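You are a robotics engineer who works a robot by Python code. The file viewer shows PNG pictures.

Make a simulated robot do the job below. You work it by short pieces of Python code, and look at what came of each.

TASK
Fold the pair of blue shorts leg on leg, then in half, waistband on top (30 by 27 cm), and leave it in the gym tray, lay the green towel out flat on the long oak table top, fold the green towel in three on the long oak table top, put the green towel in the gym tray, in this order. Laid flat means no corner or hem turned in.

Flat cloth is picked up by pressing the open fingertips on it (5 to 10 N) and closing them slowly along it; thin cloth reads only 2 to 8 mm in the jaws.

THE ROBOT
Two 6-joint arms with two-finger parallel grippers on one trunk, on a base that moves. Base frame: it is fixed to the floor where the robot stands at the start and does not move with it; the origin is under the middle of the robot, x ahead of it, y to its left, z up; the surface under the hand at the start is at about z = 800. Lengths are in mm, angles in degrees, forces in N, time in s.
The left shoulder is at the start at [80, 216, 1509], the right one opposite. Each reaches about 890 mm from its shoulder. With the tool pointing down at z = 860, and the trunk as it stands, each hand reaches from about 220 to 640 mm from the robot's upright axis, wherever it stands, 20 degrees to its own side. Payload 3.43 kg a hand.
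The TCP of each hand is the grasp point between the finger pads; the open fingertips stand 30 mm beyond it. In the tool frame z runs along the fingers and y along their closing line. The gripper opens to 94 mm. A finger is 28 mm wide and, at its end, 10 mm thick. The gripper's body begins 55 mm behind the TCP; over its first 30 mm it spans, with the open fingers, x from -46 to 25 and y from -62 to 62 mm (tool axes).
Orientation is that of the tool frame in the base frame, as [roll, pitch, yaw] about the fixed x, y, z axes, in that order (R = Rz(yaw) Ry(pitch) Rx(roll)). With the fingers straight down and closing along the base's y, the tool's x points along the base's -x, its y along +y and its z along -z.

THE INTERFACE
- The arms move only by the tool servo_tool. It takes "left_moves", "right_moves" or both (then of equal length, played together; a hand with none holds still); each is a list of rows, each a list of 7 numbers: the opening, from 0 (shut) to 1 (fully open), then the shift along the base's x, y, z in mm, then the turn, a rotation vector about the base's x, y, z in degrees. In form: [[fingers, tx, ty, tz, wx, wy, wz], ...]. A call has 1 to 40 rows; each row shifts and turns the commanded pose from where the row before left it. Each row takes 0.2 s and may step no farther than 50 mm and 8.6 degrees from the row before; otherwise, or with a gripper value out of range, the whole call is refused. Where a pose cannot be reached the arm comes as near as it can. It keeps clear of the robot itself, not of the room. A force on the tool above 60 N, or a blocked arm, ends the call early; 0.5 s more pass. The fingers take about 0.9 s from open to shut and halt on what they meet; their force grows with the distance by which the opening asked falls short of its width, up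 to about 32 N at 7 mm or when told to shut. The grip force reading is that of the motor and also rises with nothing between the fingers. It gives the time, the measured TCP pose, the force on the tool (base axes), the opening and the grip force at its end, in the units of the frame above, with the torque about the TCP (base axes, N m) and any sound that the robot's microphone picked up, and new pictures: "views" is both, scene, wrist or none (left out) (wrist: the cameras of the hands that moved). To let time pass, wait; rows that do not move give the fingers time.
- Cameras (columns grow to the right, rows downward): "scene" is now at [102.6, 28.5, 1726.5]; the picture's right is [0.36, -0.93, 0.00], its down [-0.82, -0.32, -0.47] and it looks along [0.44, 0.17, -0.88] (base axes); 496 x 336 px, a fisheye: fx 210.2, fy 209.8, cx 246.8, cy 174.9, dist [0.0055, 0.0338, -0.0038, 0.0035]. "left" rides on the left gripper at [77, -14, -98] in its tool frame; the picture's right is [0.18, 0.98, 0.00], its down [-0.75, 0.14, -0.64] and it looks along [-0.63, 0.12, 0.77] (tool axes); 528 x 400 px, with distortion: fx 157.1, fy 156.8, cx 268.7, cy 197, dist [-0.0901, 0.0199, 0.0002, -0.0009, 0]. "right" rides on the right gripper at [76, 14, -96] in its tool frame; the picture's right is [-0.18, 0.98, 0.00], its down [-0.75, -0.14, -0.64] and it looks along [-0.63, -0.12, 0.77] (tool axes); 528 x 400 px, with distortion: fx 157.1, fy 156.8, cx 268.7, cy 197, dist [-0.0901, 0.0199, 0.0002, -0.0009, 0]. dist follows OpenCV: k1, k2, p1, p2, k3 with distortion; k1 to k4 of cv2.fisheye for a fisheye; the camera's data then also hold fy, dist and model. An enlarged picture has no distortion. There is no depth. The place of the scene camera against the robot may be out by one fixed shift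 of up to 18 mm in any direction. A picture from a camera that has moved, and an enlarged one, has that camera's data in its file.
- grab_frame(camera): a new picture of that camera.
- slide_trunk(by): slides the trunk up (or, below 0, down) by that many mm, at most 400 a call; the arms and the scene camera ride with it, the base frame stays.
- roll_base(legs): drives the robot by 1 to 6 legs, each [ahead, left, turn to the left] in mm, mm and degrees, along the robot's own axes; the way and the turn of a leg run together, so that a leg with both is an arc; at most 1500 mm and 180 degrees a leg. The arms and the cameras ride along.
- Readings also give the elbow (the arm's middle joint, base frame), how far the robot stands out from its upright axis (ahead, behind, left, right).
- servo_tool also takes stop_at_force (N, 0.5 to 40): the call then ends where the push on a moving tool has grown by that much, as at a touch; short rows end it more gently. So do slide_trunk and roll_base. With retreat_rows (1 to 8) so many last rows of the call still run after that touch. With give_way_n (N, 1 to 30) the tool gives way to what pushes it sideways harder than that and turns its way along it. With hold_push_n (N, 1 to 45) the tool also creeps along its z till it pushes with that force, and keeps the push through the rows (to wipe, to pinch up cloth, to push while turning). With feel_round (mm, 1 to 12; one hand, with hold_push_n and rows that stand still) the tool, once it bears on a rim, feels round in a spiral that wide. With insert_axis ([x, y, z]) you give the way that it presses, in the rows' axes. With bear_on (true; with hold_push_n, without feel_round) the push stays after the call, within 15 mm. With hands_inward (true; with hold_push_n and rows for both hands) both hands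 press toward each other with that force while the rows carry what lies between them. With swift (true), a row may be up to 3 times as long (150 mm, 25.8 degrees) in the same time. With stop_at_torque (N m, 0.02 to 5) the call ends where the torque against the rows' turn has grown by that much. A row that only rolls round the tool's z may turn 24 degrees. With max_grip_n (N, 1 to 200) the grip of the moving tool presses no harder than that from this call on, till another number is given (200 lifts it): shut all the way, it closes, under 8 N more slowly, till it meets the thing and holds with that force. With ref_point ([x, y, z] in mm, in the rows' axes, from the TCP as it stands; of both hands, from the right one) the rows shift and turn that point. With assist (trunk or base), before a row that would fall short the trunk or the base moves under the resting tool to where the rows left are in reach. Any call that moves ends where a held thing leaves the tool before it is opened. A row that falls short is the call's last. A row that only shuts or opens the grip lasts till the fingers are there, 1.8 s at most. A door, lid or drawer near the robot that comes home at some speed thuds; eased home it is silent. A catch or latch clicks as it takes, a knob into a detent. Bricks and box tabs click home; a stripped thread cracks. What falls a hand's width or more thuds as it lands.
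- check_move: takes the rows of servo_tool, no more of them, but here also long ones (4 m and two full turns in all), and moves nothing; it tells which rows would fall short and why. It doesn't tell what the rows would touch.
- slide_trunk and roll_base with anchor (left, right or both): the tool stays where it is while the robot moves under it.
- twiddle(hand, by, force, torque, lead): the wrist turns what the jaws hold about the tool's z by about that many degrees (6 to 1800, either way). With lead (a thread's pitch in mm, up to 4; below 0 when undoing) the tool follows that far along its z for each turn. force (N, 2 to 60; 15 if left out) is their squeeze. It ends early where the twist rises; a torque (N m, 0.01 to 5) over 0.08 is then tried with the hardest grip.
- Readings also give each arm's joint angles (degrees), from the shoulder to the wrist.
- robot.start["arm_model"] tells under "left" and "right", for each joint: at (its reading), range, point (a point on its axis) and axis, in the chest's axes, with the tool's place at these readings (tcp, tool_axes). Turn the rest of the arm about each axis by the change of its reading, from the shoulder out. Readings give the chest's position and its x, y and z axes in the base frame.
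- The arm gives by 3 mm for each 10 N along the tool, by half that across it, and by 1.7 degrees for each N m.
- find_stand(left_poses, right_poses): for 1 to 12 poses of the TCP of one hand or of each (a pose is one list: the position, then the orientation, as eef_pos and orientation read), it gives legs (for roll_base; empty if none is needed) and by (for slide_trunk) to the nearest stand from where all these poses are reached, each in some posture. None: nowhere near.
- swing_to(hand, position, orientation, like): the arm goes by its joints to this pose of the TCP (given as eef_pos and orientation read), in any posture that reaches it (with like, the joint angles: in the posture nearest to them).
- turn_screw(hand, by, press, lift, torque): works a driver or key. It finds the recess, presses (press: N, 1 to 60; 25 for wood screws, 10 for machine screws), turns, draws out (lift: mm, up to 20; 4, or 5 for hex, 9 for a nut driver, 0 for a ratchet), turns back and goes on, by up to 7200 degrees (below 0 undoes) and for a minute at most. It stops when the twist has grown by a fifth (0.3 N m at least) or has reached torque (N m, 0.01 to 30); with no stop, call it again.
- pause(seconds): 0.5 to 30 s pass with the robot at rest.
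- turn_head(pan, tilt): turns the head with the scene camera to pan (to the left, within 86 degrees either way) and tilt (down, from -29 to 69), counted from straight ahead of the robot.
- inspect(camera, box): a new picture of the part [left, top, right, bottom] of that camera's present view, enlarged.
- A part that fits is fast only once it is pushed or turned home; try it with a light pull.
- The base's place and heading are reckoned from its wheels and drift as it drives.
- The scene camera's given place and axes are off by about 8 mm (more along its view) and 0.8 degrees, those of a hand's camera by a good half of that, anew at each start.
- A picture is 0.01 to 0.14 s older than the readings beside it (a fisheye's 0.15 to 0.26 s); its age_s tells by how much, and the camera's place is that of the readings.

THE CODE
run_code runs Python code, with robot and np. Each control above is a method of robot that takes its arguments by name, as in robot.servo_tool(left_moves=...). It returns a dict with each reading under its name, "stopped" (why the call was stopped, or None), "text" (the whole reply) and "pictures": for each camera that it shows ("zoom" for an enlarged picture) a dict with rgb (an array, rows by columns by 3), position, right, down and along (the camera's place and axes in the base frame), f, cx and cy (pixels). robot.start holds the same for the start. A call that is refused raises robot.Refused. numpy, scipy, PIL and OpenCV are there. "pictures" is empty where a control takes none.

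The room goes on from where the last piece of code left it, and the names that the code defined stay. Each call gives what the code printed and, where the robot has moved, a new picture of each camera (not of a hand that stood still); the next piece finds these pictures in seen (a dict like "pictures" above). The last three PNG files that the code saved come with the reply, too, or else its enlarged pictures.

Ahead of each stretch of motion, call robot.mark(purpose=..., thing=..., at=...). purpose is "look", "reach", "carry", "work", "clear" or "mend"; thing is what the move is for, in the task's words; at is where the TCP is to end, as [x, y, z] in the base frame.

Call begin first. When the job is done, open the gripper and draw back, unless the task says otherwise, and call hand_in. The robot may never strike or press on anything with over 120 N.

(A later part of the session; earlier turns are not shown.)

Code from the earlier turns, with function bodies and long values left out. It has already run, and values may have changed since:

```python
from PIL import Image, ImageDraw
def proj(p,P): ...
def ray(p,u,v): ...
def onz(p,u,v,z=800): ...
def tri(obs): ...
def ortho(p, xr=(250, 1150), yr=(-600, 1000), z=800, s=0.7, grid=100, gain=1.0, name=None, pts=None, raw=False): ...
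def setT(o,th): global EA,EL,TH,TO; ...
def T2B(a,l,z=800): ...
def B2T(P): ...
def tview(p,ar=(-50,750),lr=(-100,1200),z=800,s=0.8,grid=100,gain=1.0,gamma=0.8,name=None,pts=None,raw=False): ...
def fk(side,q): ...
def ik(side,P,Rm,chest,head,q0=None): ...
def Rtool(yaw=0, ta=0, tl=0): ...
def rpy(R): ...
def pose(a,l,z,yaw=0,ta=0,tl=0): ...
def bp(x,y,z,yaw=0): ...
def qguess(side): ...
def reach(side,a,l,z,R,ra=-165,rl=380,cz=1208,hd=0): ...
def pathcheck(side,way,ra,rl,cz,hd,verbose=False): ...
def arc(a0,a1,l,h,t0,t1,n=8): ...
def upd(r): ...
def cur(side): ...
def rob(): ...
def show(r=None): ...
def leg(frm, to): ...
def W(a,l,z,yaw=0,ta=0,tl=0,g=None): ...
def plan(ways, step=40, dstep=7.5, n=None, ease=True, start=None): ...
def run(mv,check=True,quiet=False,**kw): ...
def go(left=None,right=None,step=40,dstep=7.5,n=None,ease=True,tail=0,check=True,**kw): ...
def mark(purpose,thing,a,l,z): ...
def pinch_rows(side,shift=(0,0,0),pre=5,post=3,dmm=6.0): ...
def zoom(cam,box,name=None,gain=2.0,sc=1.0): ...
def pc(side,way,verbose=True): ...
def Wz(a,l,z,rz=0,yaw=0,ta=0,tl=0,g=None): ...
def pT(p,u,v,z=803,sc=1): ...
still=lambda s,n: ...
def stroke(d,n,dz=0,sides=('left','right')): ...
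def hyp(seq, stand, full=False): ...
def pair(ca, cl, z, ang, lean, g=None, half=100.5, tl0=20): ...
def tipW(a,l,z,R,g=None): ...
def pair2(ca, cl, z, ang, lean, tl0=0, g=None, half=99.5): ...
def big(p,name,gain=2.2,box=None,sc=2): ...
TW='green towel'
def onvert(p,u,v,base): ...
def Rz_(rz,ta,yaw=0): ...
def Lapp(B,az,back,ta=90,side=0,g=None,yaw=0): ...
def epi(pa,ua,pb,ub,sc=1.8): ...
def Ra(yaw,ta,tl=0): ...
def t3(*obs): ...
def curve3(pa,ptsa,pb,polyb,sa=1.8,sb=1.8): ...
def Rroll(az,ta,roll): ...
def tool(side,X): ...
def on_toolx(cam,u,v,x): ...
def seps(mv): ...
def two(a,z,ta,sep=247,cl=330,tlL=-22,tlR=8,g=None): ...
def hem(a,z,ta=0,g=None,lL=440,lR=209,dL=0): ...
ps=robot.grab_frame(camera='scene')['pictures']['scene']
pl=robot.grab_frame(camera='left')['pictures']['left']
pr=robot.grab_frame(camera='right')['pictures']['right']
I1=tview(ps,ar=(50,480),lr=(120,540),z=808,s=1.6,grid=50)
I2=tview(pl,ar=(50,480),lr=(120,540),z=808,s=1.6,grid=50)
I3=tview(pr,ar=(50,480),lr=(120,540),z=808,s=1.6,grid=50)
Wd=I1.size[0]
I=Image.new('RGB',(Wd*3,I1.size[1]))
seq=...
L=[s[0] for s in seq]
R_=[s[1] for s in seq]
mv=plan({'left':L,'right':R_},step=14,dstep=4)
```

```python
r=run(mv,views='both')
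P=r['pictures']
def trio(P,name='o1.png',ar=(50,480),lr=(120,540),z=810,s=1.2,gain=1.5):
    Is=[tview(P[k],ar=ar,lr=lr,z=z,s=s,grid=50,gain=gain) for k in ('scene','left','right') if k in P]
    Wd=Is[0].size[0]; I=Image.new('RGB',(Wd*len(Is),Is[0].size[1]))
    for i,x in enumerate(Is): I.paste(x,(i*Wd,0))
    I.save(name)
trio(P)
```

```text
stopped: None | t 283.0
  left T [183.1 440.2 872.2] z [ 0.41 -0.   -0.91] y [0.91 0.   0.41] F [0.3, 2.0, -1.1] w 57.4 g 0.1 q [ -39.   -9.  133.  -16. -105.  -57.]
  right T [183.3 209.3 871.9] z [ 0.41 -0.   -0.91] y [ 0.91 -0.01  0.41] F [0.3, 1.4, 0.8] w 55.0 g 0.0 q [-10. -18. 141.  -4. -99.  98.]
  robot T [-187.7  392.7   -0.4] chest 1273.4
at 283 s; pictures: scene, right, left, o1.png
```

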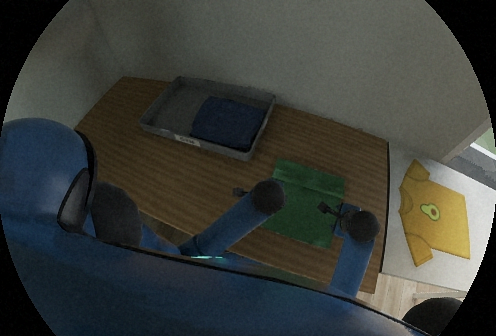

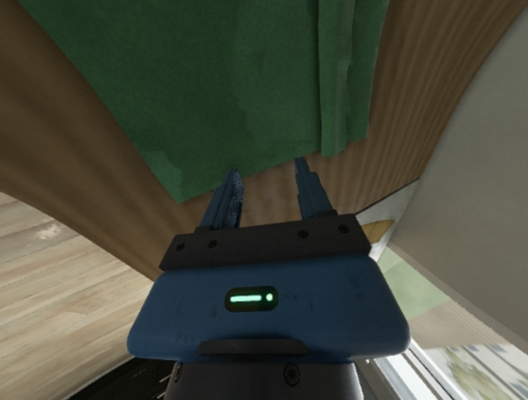

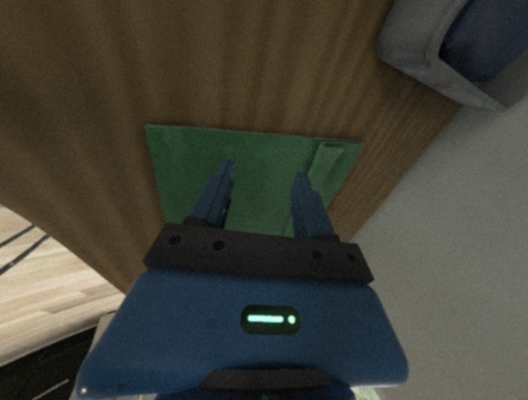

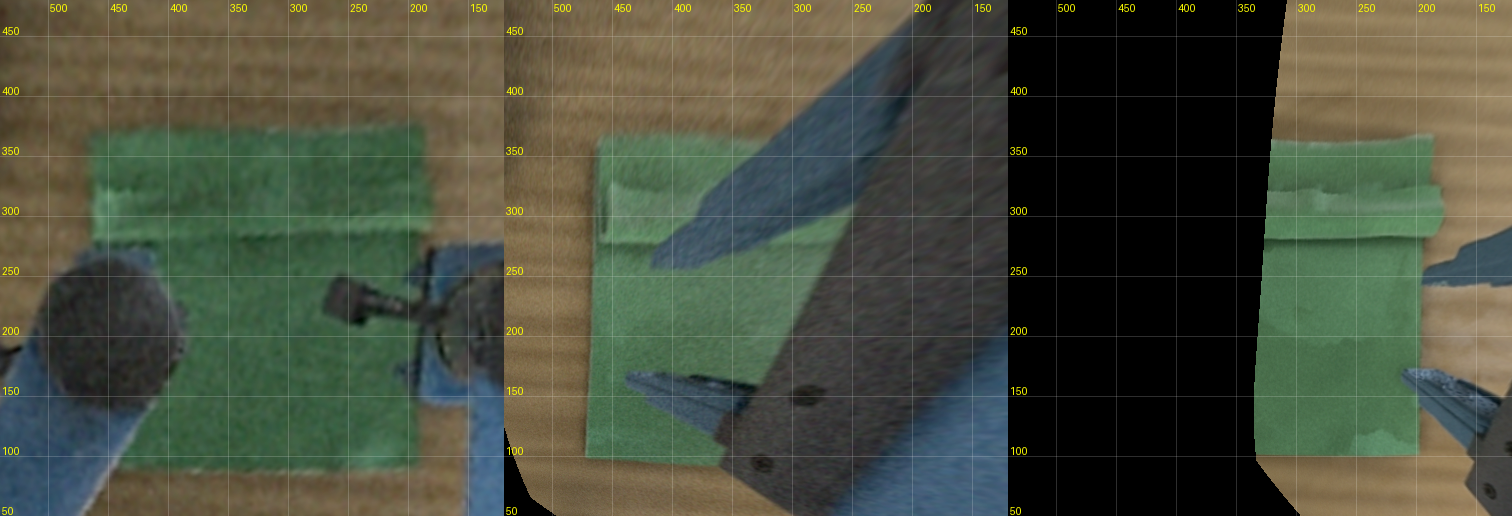

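```python
z1=zoom('left',[295,120,385,190],'o1.png',gain=2.2)
z2=zoom('right',[295,90,385,170],'o2.png',gain=2.2)
z3=zoom('scene',[262,150,356,215],'o3.png',gain=2.2)
```

```text
at 283 s; pictures: o1.png, o2.png, o3.png
```

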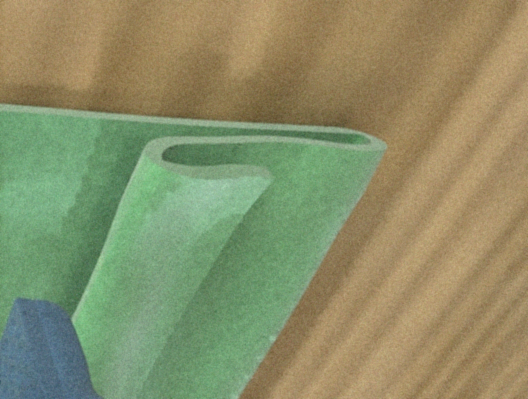

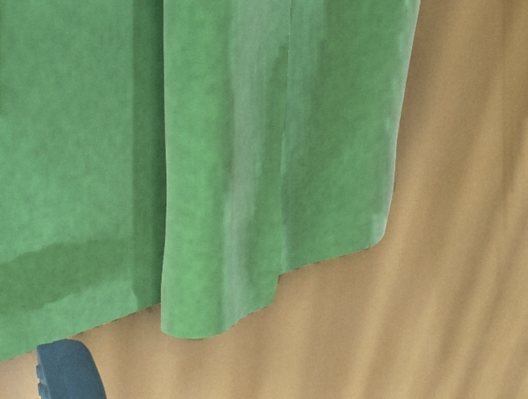

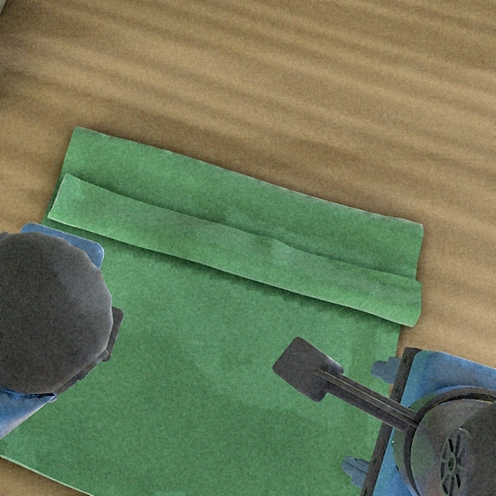

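```python
mark('mend',TW,183,325,972)
r=robot.slide_trunk(by=100); show(r)
seq=[hem(270,880,10,1.0,lL=415,lR=240),hem(288,835,0,1.0,lL=412,lR=240),hem(288,816,0,1.0,lL=412,lR=240)]
mv=plan({'left':[s[0] for s in seq],'right':[s[1] for s in seq]},step=30,dstep=6)
print(len(mv['left_moves']),robot.check_move(**mv)['text'])
for a in (288,180,128):
    h=hem(a,812,0,lL=412,lR=240); pc('left',[h[0]]); pc('right',[h[1]])
```

```text
stopped: None | t 284.8
  left T [183.1 440.3 972. ] z [ 0.41 -0.   -0.91] y [0.91 0.   0.41] F [0.1, -0.4, 1.1] w 57.4 g 0.0 q [ -39.   -9.  133.  -16. -105.  -57.]
  right T [182.9 209.  971.8] z [ 0.41 -0.   -0.91] y [ 0.91 -0.01  0.41] F [-0.2, 2.4, 1.0] w 55.0 g 0.1 q [-10. -18. 141.  -4. -99.  98.]
  robot T [-187.8  392.6   -0.4] chest 1373.5
8 every row is in reach
    left [288. 412. 842.] err 0 [ -26.   14.   86.    0. -100.  -64.] elbow [   2.  554. 1030.] cam [288. 489. 940.]
    right [288. 240. 842.] err 0 [  -9.    8.   94.   -0. -102.   99.] elbow [ -26.  190. 1019.] cam [288. 317. 940.]
    left [180. 412. 842.] err 0 [ -34.   -1.  104.    0. -103.  -56.] elbow [ -82.  591. 1011.] cam [180. 489. 940.]
    right [180. 240. 842.] err 0 [ -13.   -9.  112.   -0. -103.  102.] elbow [-130.  172. 1010.] cam [180. 317. 940.]
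    left [128. 412. 842.] err 0 [ -39.   -8.  111.    0. -103.  -50.] elbow [-116.  615. 1010.] cam [128. 489. 940.]
    right [128. 240. 842.] err 0 [ -15.  -17.  119.   -0. -102.  105.] elbow [-179.  158. 1016.] cam [128. 317. 940.]
at 285 s; pictures: scene, right, left
```

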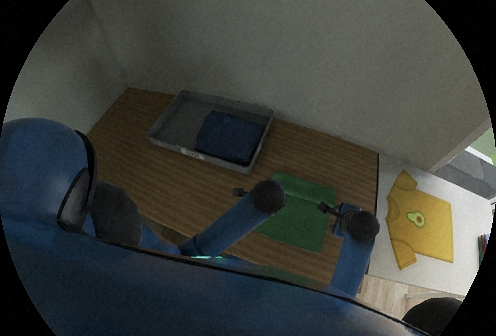

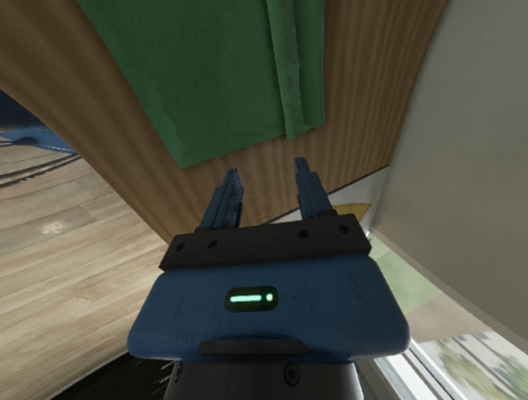

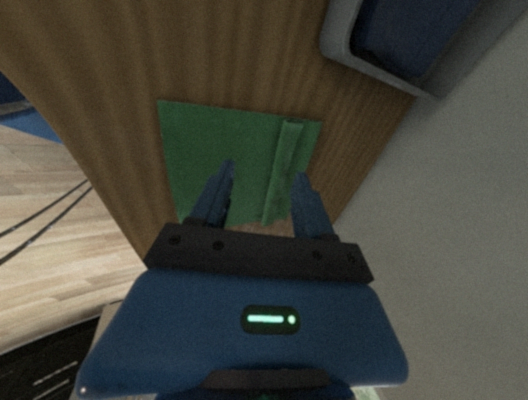

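```python
mark('mend',TW,283,326,843)
seq=[hem(268,880,8,1.0,lL=415,lR=240),hem(283,835,0,1.0,lL=412,lR=240),hem(283,812.5,0,1.0,lL=412,lR=240)]
r=go(left=[s[0] for s in seq],right=[s[1] for s in seq],step=28,dstep=6,tail=2,views='wrist')
z1=zoom('left',[190,70,380,212],'o1.png',gain=2.2)
z2=zoom('right',[190,70,380,212],'o2.png',gain=2.2)
```

```text
stopped: None | t 286.8
  left T [282.4 412.1 843. ] z [ 0.  0. -1.] y [ 1. -0.  0.] F [-0.1, 0.7, 1.3] w 93.5 g 0.1 q [ -26.   12.   88.   -0. -100.  -63.]
  right T [282.8 240.6 842. ] z [ 0.  0. -1.] y [ 1. -0.  0.] F [1.1, 0.9, 1.0] w 93.9 g 0.0 q [ -10.    6.   96.    0. -102.  100.]
  robot T [-187.8  392.6   -0.4] chest 1373.6
at 287 s; pictures: scene, right, left, o1.png, o2.png
```

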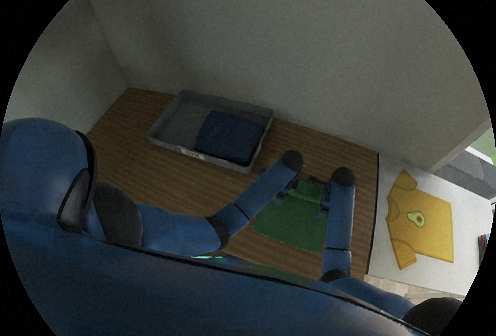

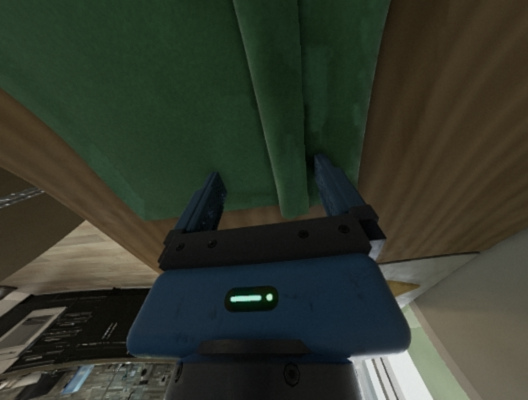

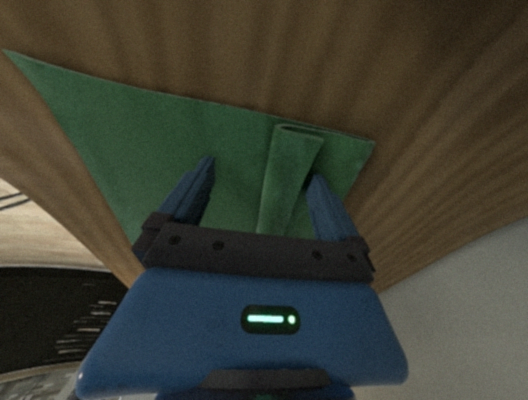

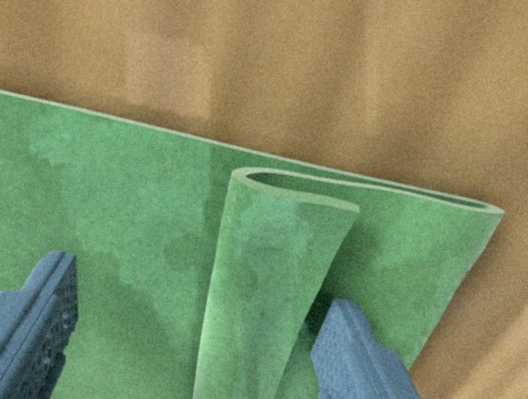

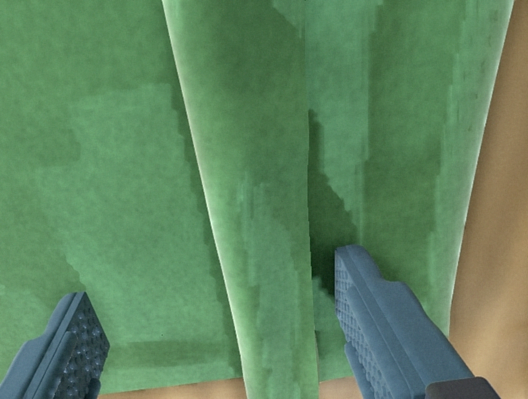

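```python
mark('mend',TW,245,326,842)
mv=stroke((-38,0),5)
mv['left_moves'][0][3]=-1.5; mv['right_moves'][0][3]=-0.5
r=run(mv,views='wrist')
z1=zoom('left',[190,70,380,212],'o1.png',gain=2.2)
z2=zoom('right',[190,70,380,212],'o2.png',gain=2.2)
```

```text
stopped: None | t 288.4
  left T [244.8 411.2 841.5] z [ 0.  0. -1.] y [ 1. -0.  0.] F [0.0, 0.8, 0.8] w 93.5 g 0.1 q [ -29.    7.   95.   -0. -102.  -61.]
  right T [244.7 240.1 842.5] z [ 0.  0. -1.] y [ 1. -0.  0.] F [0.9, 0.0, 0.2] w 93.9 g 0.1 q [ -11.    0.  103.    0. -103.  100.]
  robot T [-187.8  392.6   -0.4] chest 1373.6
at 288 s; pictures: scene, right, left, o1.png, o2.png
```

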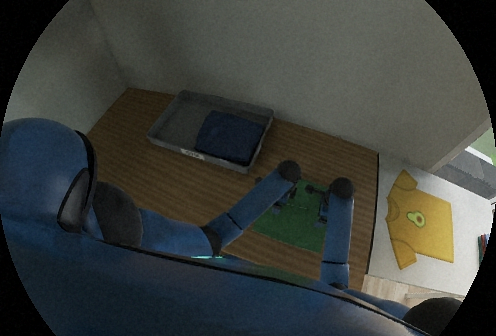

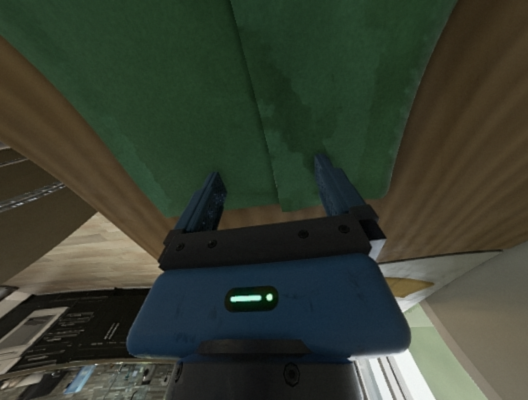

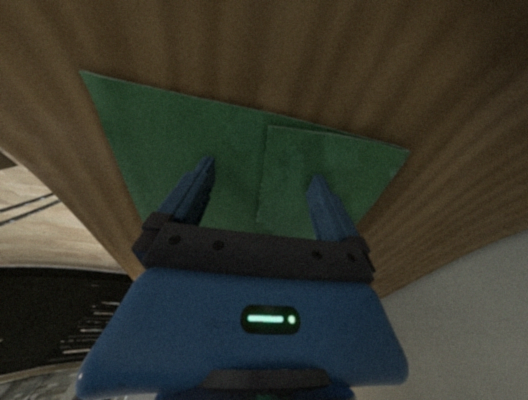

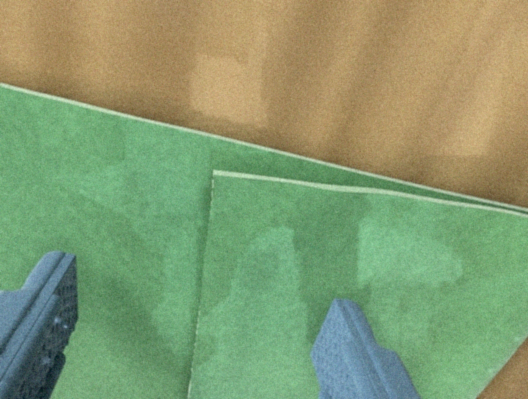

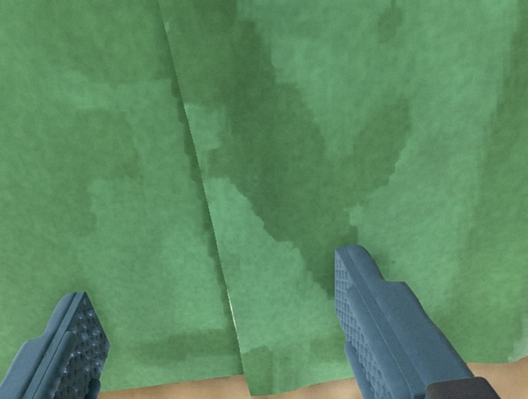

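```python
Pq={'scene':seen['scene'],'left':seen['left'],'right':seen['right']}
trio(Pq,'o1.png',ar=(60,420),lr=(150,510),z=808,s=1.6)
z3=zoom('scene',[240,155,356,265],'o3.png',gain=2.2)
```

```text
at 288 s; pictures: o1.png, o3.png
```

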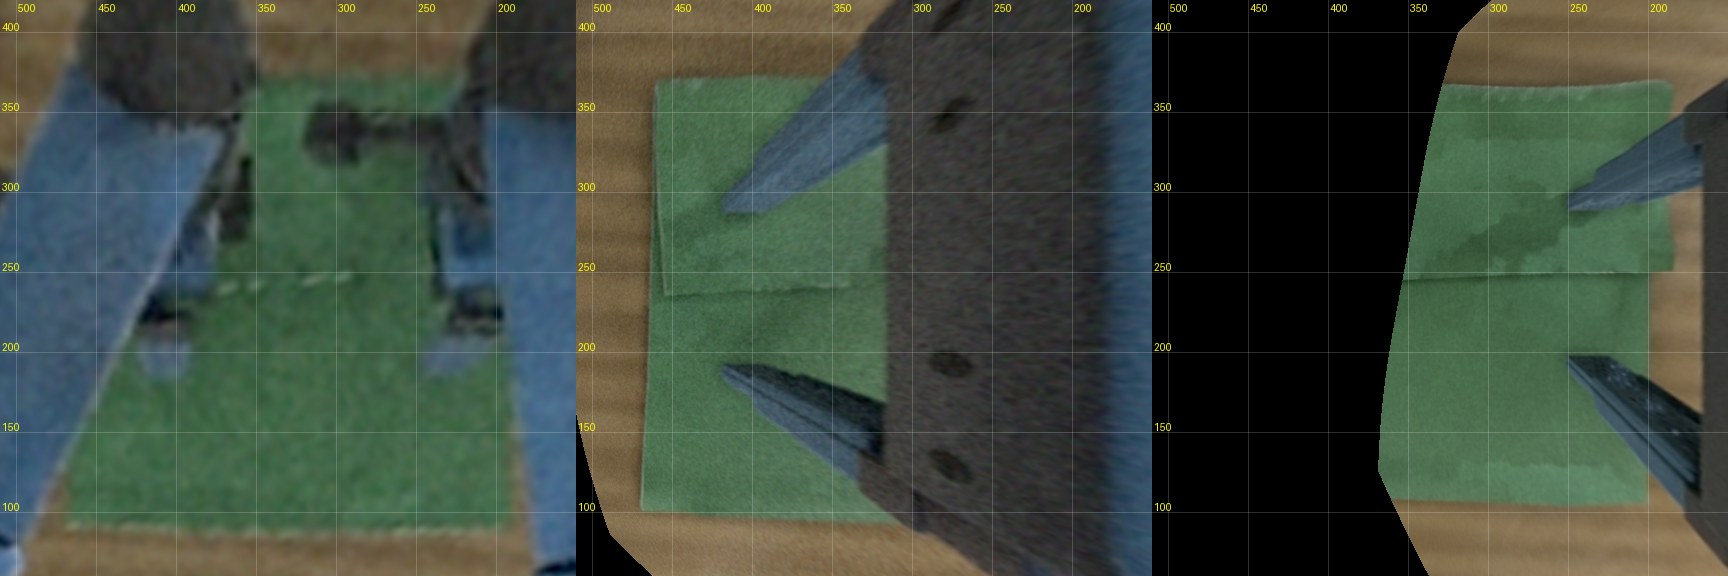

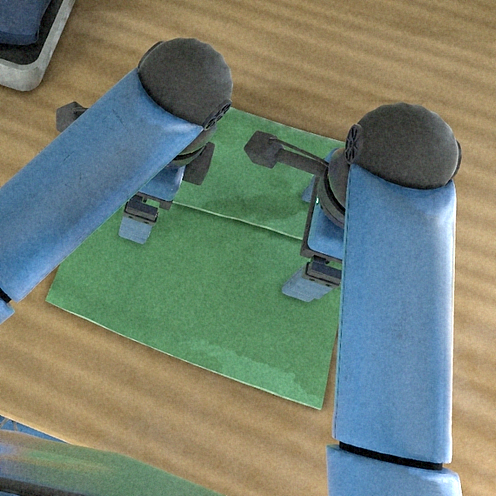

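```python
mark('reach',TW,138,333,848)
seq=[hem(232,826,0,0.95,lL=416,lR=238),hem(170,838,0,0.68,lL=440,lR=224),hem(138,818,0,0.6,lL=446,lR=221)]
r=go(left=[s[0] for s in seq],right=[s[1] for s in seq],step=24,dstep=6,tail=2,views='wrist')
trio(r['pictures'],'o1.png',ar=(60,260),lr=(170,500),z=805,s=2.4)
z1=zoom('left',[190,70,380,212],'o2.png',gain=2.2)
z2=zoom('right',[190,90,380,232],'o3.png',gain=2.2)
```

```text
stopped: None | t 290.6
  left T [137.5 446.1 848.3] z [-0.  0. -1.] y [ 1.  0. -0.] F [0.5, 2.2, 2.3] w 58.5 g 0.1 q [ -33.  -10.  114.    0. -105.  -56.]
  right T [137.6 220.7 847.7] z [ 0. -0. -1.] y [1. 0. 0.] F [0.0, -0.5, 2.1] w 56.1 g 0.1 q [ -11.  -17.  120.   -0. -103.  100.]
  robot T [-187.7  392.7   -0.4] chest 1373.6
at 291 s; pictures: scene, right, left, o1.png, o2.png, o3.png
```

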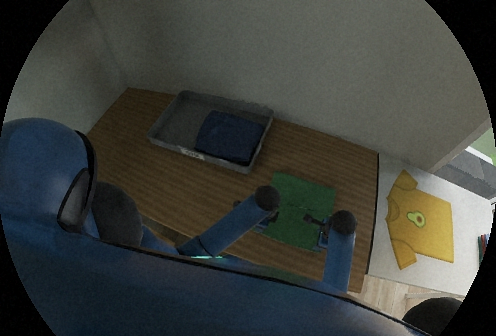

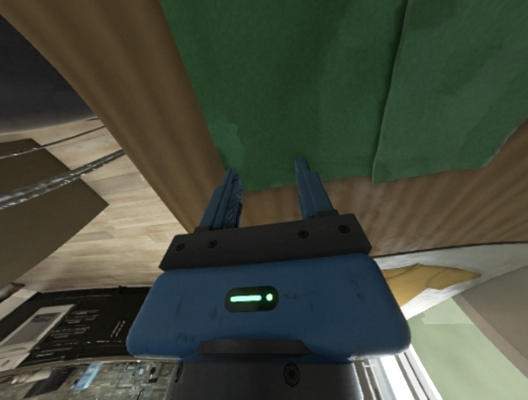

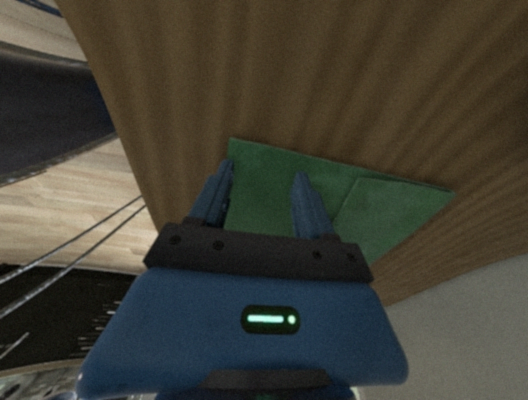

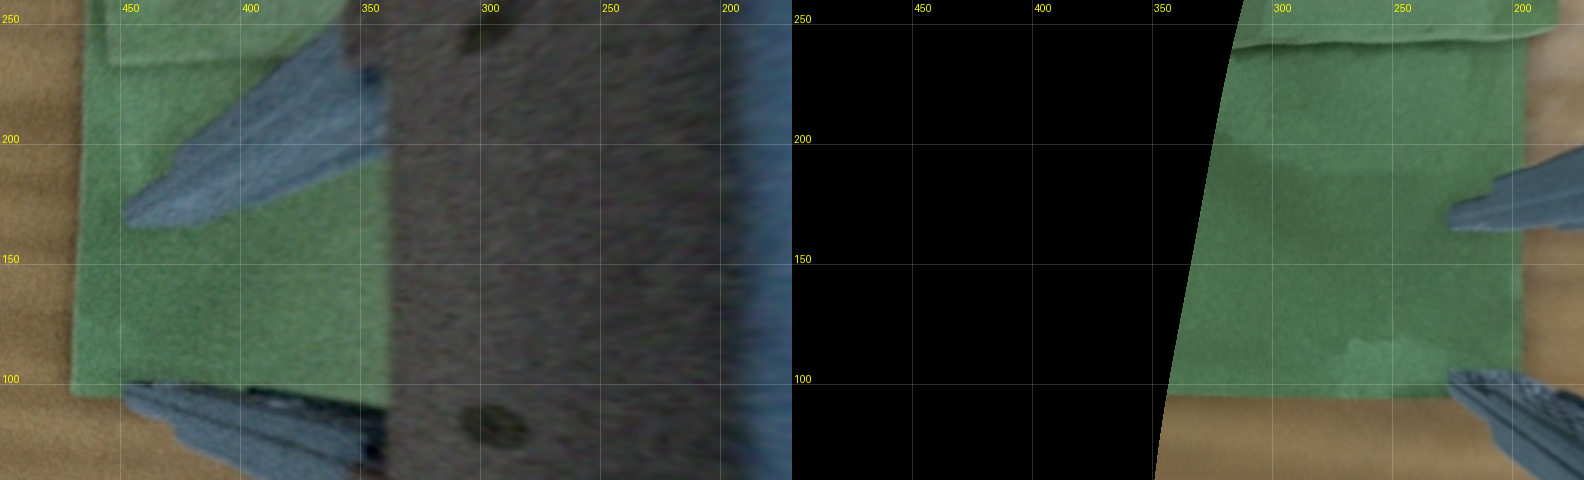

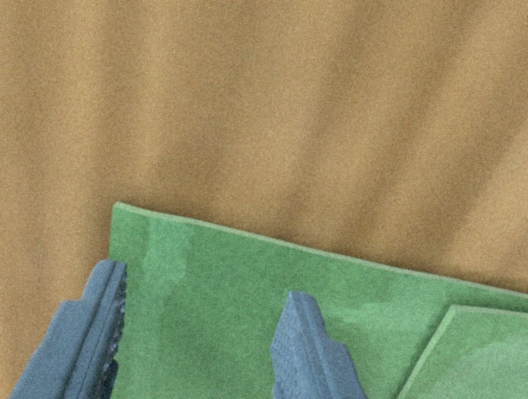

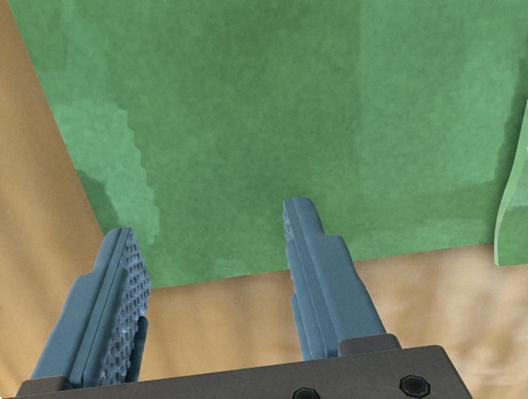

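```python
mark('reach',TW,157,333,835)
h=hem(128.5,810,0,0.6,lL=446,lR=221,dL=5)
go(left=[h[0]],right=[h[1]],step=6,quiet=True)
r=run(dict(left_moves=pinch_rows('left',(26,0,0),pre=4),right_moves=pinch_rows('right',(26,0,0),pre=4)),check=False,hold_push_n=7,max_grip_n=16,views='wrist')
z1=zoom('left',[190,70,380,212],'o2.png',gain=2.2)
z2=zoom('right',[190,70,380,212],'o3.png',gain=2.2)
```

```text
stopped: None | t 300.0
  left T [159.1 446.  833.7] z [-0.   -0.01 -1.  ] y [ 1.  0. -0.] F [-2.5, 1.6, 4.4] w 11.9 g 14.9 q [ -30.   -7.  109.    0. -102.  -59.]
  right T [154.2 221.4 833.9] z [-0.  0. -1.] y [ 1.  0. -0.] F [-1.0, 0.3, 5.5] w 12.1 g 14.9 q [ -10.  -14.  115.    0. -101.  100.]
  robot T [-187.8  392.6   -0.4] chest 1373.5
at 300 s; pictures: scene, right, left, o2.png, o3.png
```

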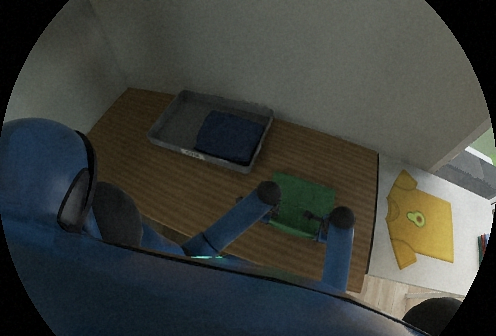

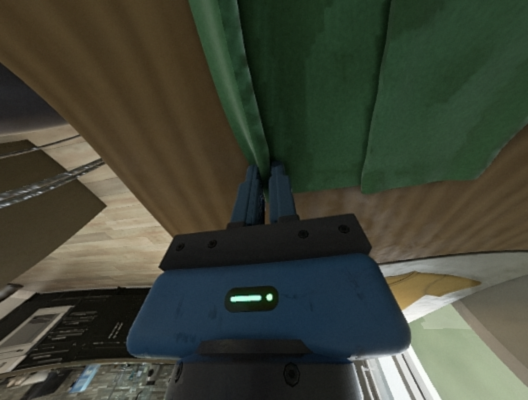

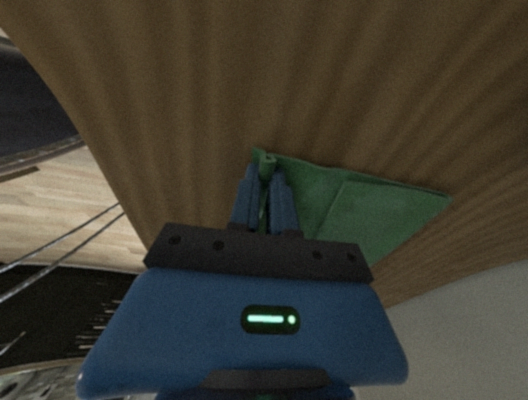

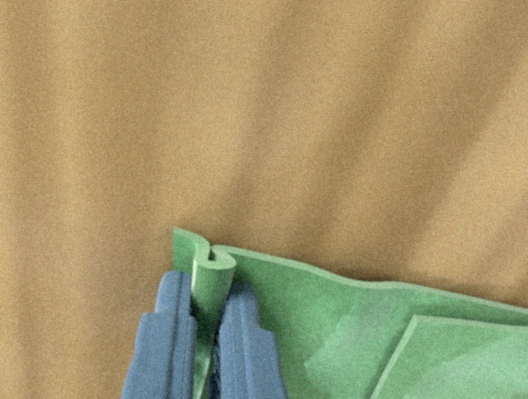

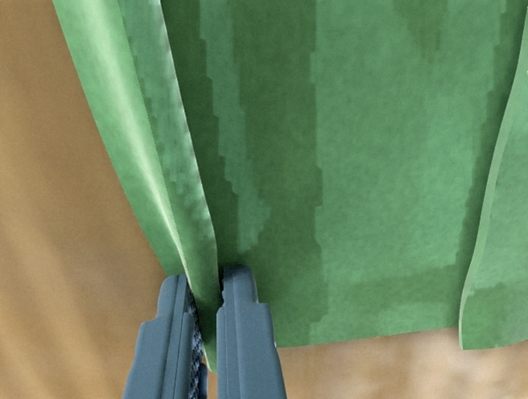

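```python
mark('work',TW,290,330,854)
arc=[(5,824),(22,847),(48,860),(74,862),(100,855),(121,841),(134,824)]
L=[];R_=[]
for da,z in arc:
    f=da/134
    h=hem(154.2+da,z,0,None,lL=446-4*f,lR=221.4-4*f,dL=4.9-2*f); L.append(h[0]); R_.append(h[1])
r=go(left=L,right=R_,step=13,tail=1,views='both')
trio(r['pictures'],'o1.png',ar=(150,420),lr=(150,510),z=812,s=1.6)
z1=zoom('left',[190,70,380,212],'o2.png',gain=2.2)
z2=zoom('right',[170,60,380,217],'o3.png',gain=2.2)
```

```text
stopped: None | t 303.8
  left T [292.1 442.4 851.8] z [ 0.  0. -1.] y [ 1.   -0.01  0.  ] F [-0.6, -0.1, 1.5] w 11.7 g 13.5 q [ -22.   12.   90.   -0. -102.  -68.]
  right T [289.3 217.6 851.8] z [-0.  0. -1.] y [ 1.  0. -0.] F [-0.3, 0.5, 2.6] w 11.7 g 13.9 q [  -6.    7.   96.    0. -104.   96.]
  robot T [-187.8  392.6   -0.4] chest 1373.6
at 304 s; pictures: scene, right, left, o1.png, o2.png, o3.png
```

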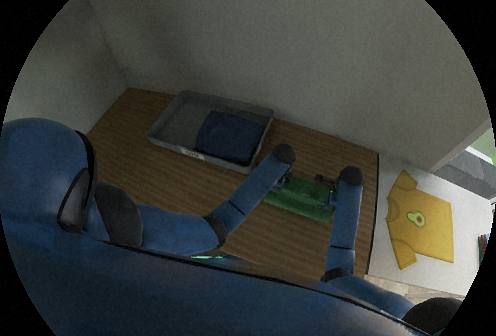

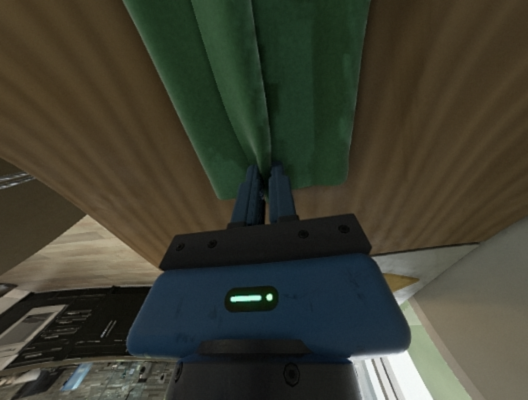

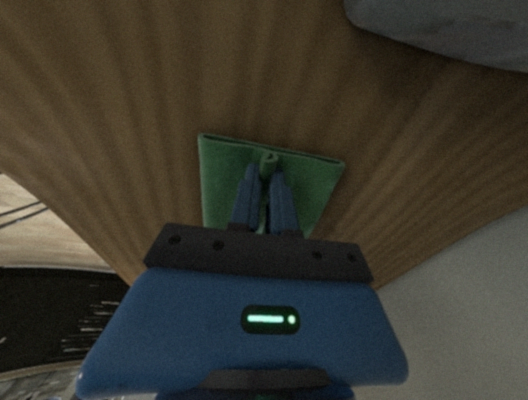

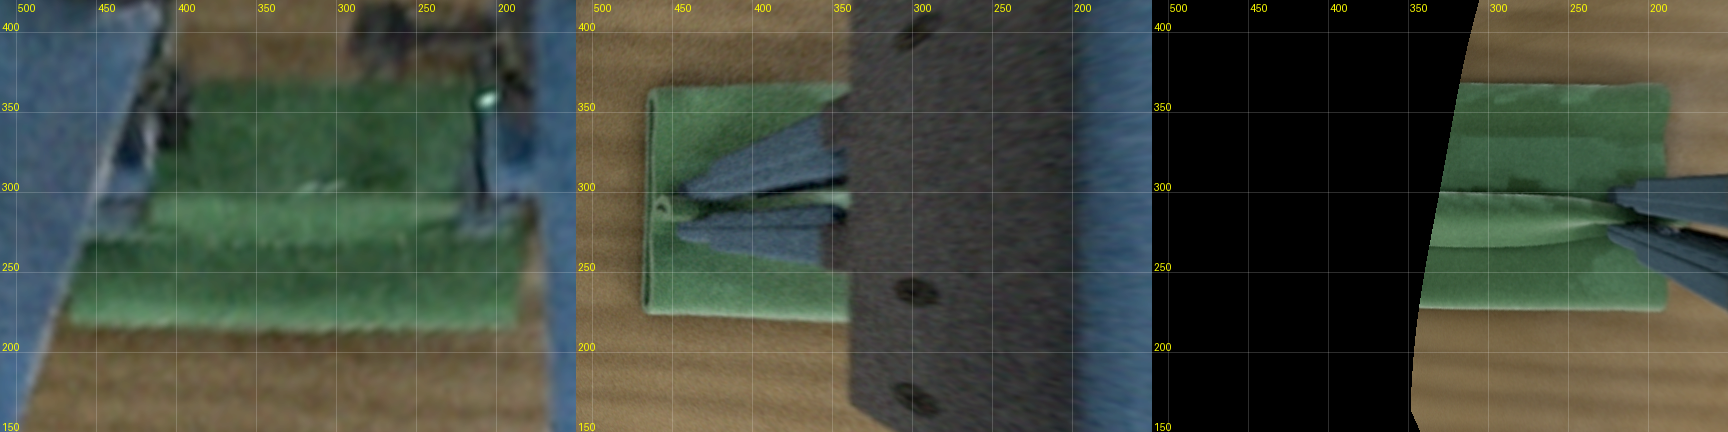

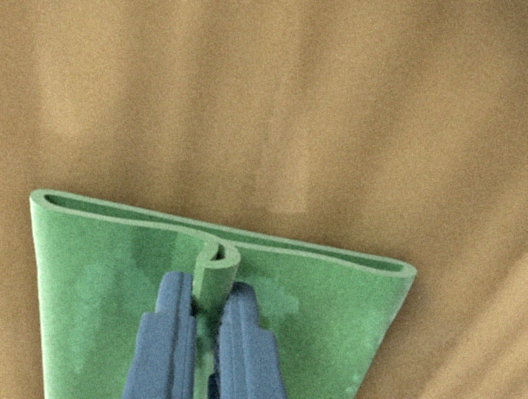

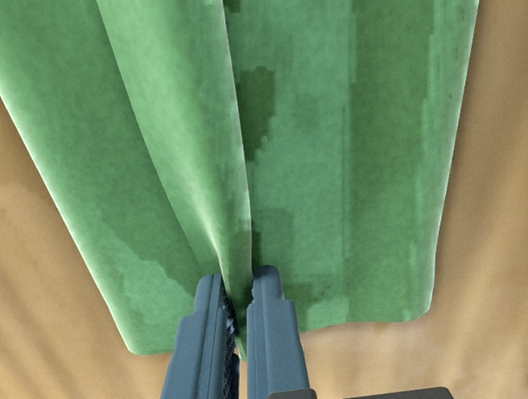

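```python
mark('work',TW,375,330,848)
def rows(da,dz,g): 
    v=da*EA; return [float(g),float(v[0]),float(v[1]),float(dz),0,0,0]
rw=[rows(4,0,0),rows(4,0,0),rows(0,0,0.35),rows(4,0,0.6),rows(7,-1,0.85),rows(8,-1.5,1),rows(8,-1.5,1),rows(8,-0.5,1),rows(9,0,1),rows(9,0,1),rows(9,0,1),rows(9,0,1),rows(7,0,1)]
mv=dict(left_moves=rw,right_moves=[list(x) for x in rw])
r=run(mv,views='wrist')
trio(r['pictures'],'o1.png',ar=(150,420),lr=(150,510),z=812,s=1.6)
z1=zoom('left',[120,70,310,212],'o2.png',gain=2.2)
z2=zoom('right',[110,80,320,237],'o3.png',gain=2.2)
```

```text
stopped: None | t 307.3
  left T [377.9 442.2 846.3] z [ 0.  0. -1.] y [ 1.   -0.01 -0.  ] F [1.3, 1.3, 0.7] w 93.7 g 0.1 q [-18.  26.  69.  -0. -95. -72.]
  right T [375.7 216.7 846.8] z [ 0.  0. -1.] y [1. 0. 0.] F [-0.8, 0.3, 1.1] w 93.7 g 0.0 q [ -5.  21.  76.   0. -97.  95.]
  robot T [-187.7  392.7   -0.4] chest 1373.6
at 307 s; pictures: scene, right, left, o1.png, o2.png, o3.png
```

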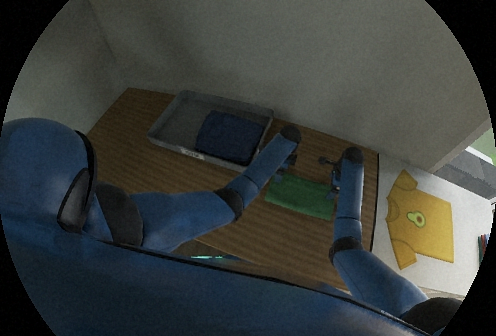

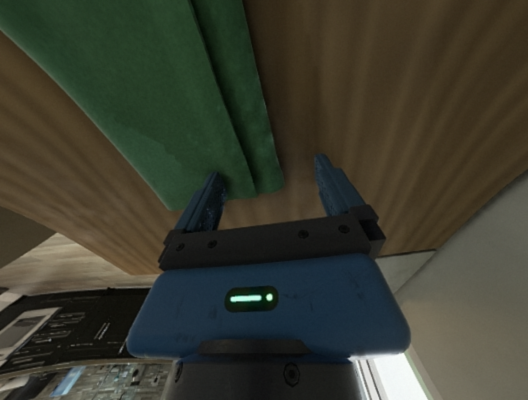

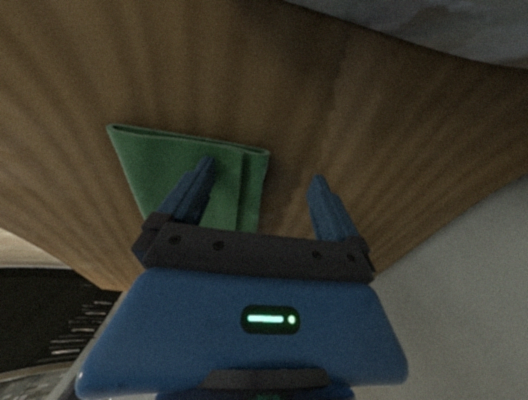

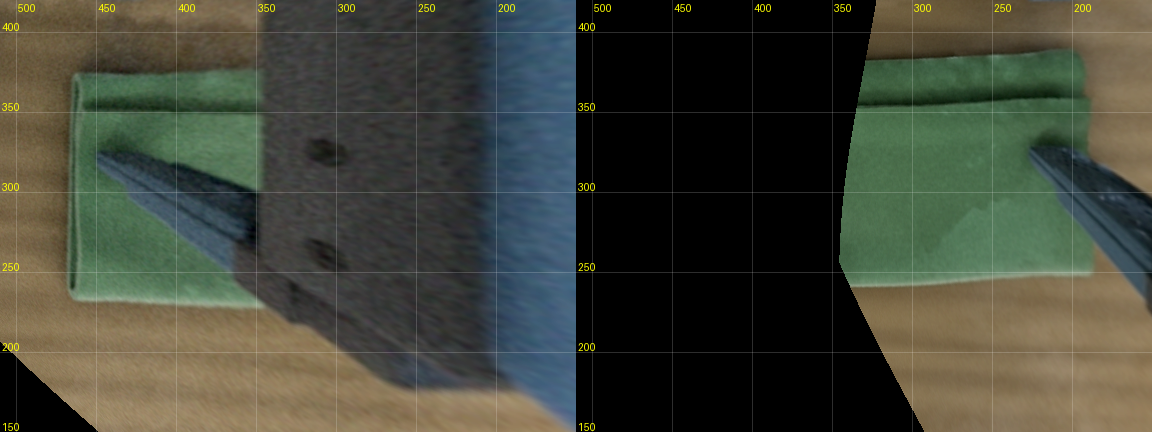

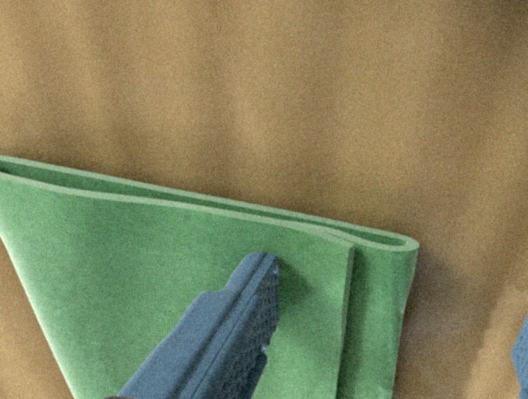

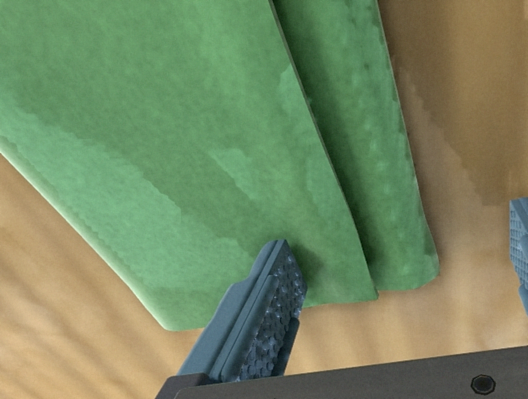

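```python
t=robot.start['text']; print([x for x in t.split('\n') if 'stands' in x or 'chest' in x or 'elbow' in x])
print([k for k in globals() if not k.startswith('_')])
import os; print(sorted(os.listdir('pics'))[-30:], len(os.listdir('pics')))
```

```text
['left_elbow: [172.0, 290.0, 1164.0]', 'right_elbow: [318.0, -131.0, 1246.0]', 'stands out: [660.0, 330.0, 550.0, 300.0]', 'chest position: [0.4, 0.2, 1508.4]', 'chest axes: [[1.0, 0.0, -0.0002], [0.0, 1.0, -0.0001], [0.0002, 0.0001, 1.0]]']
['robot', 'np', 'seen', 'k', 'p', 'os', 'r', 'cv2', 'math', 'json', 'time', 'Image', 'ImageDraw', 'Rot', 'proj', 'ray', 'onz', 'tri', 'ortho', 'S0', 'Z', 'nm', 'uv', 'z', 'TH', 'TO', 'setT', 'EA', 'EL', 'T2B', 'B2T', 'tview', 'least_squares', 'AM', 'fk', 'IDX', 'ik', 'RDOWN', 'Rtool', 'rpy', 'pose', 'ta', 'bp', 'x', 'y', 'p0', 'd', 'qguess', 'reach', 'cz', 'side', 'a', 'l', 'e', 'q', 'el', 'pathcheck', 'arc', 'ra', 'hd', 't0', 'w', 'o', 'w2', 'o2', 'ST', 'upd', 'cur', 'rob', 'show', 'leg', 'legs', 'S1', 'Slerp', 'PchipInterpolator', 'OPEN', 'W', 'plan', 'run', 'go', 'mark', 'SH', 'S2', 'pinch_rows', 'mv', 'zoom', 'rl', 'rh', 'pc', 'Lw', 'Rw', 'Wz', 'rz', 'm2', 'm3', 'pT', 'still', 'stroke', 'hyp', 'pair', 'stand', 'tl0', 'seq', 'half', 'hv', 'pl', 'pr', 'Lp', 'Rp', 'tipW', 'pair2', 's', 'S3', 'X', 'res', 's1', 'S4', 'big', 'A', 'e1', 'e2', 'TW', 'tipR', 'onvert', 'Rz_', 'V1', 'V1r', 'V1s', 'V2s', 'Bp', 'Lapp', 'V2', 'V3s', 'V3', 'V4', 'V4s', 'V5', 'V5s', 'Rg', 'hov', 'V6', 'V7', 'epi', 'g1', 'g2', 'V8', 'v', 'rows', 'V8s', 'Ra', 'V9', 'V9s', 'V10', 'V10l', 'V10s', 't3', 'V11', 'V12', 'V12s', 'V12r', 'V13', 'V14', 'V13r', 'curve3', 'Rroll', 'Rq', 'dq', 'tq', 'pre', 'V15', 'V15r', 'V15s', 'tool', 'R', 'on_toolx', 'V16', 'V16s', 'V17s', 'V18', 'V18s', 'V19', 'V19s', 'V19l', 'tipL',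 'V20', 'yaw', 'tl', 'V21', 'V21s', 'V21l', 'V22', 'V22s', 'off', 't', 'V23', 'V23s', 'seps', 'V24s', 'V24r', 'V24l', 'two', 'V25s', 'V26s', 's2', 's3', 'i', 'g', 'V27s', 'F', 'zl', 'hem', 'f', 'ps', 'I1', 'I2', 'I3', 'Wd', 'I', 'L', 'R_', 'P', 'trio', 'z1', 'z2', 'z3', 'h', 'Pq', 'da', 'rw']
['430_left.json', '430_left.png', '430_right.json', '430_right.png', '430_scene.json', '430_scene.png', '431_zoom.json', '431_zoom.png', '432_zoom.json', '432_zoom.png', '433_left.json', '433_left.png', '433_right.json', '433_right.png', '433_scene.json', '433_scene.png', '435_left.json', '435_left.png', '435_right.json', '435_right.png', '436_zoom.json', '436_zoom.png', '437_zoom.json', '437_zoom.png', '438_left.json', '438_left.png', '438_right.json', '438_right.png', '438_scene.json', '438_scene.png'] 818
at 307 s; pictures: none, as the robot has not moved
```

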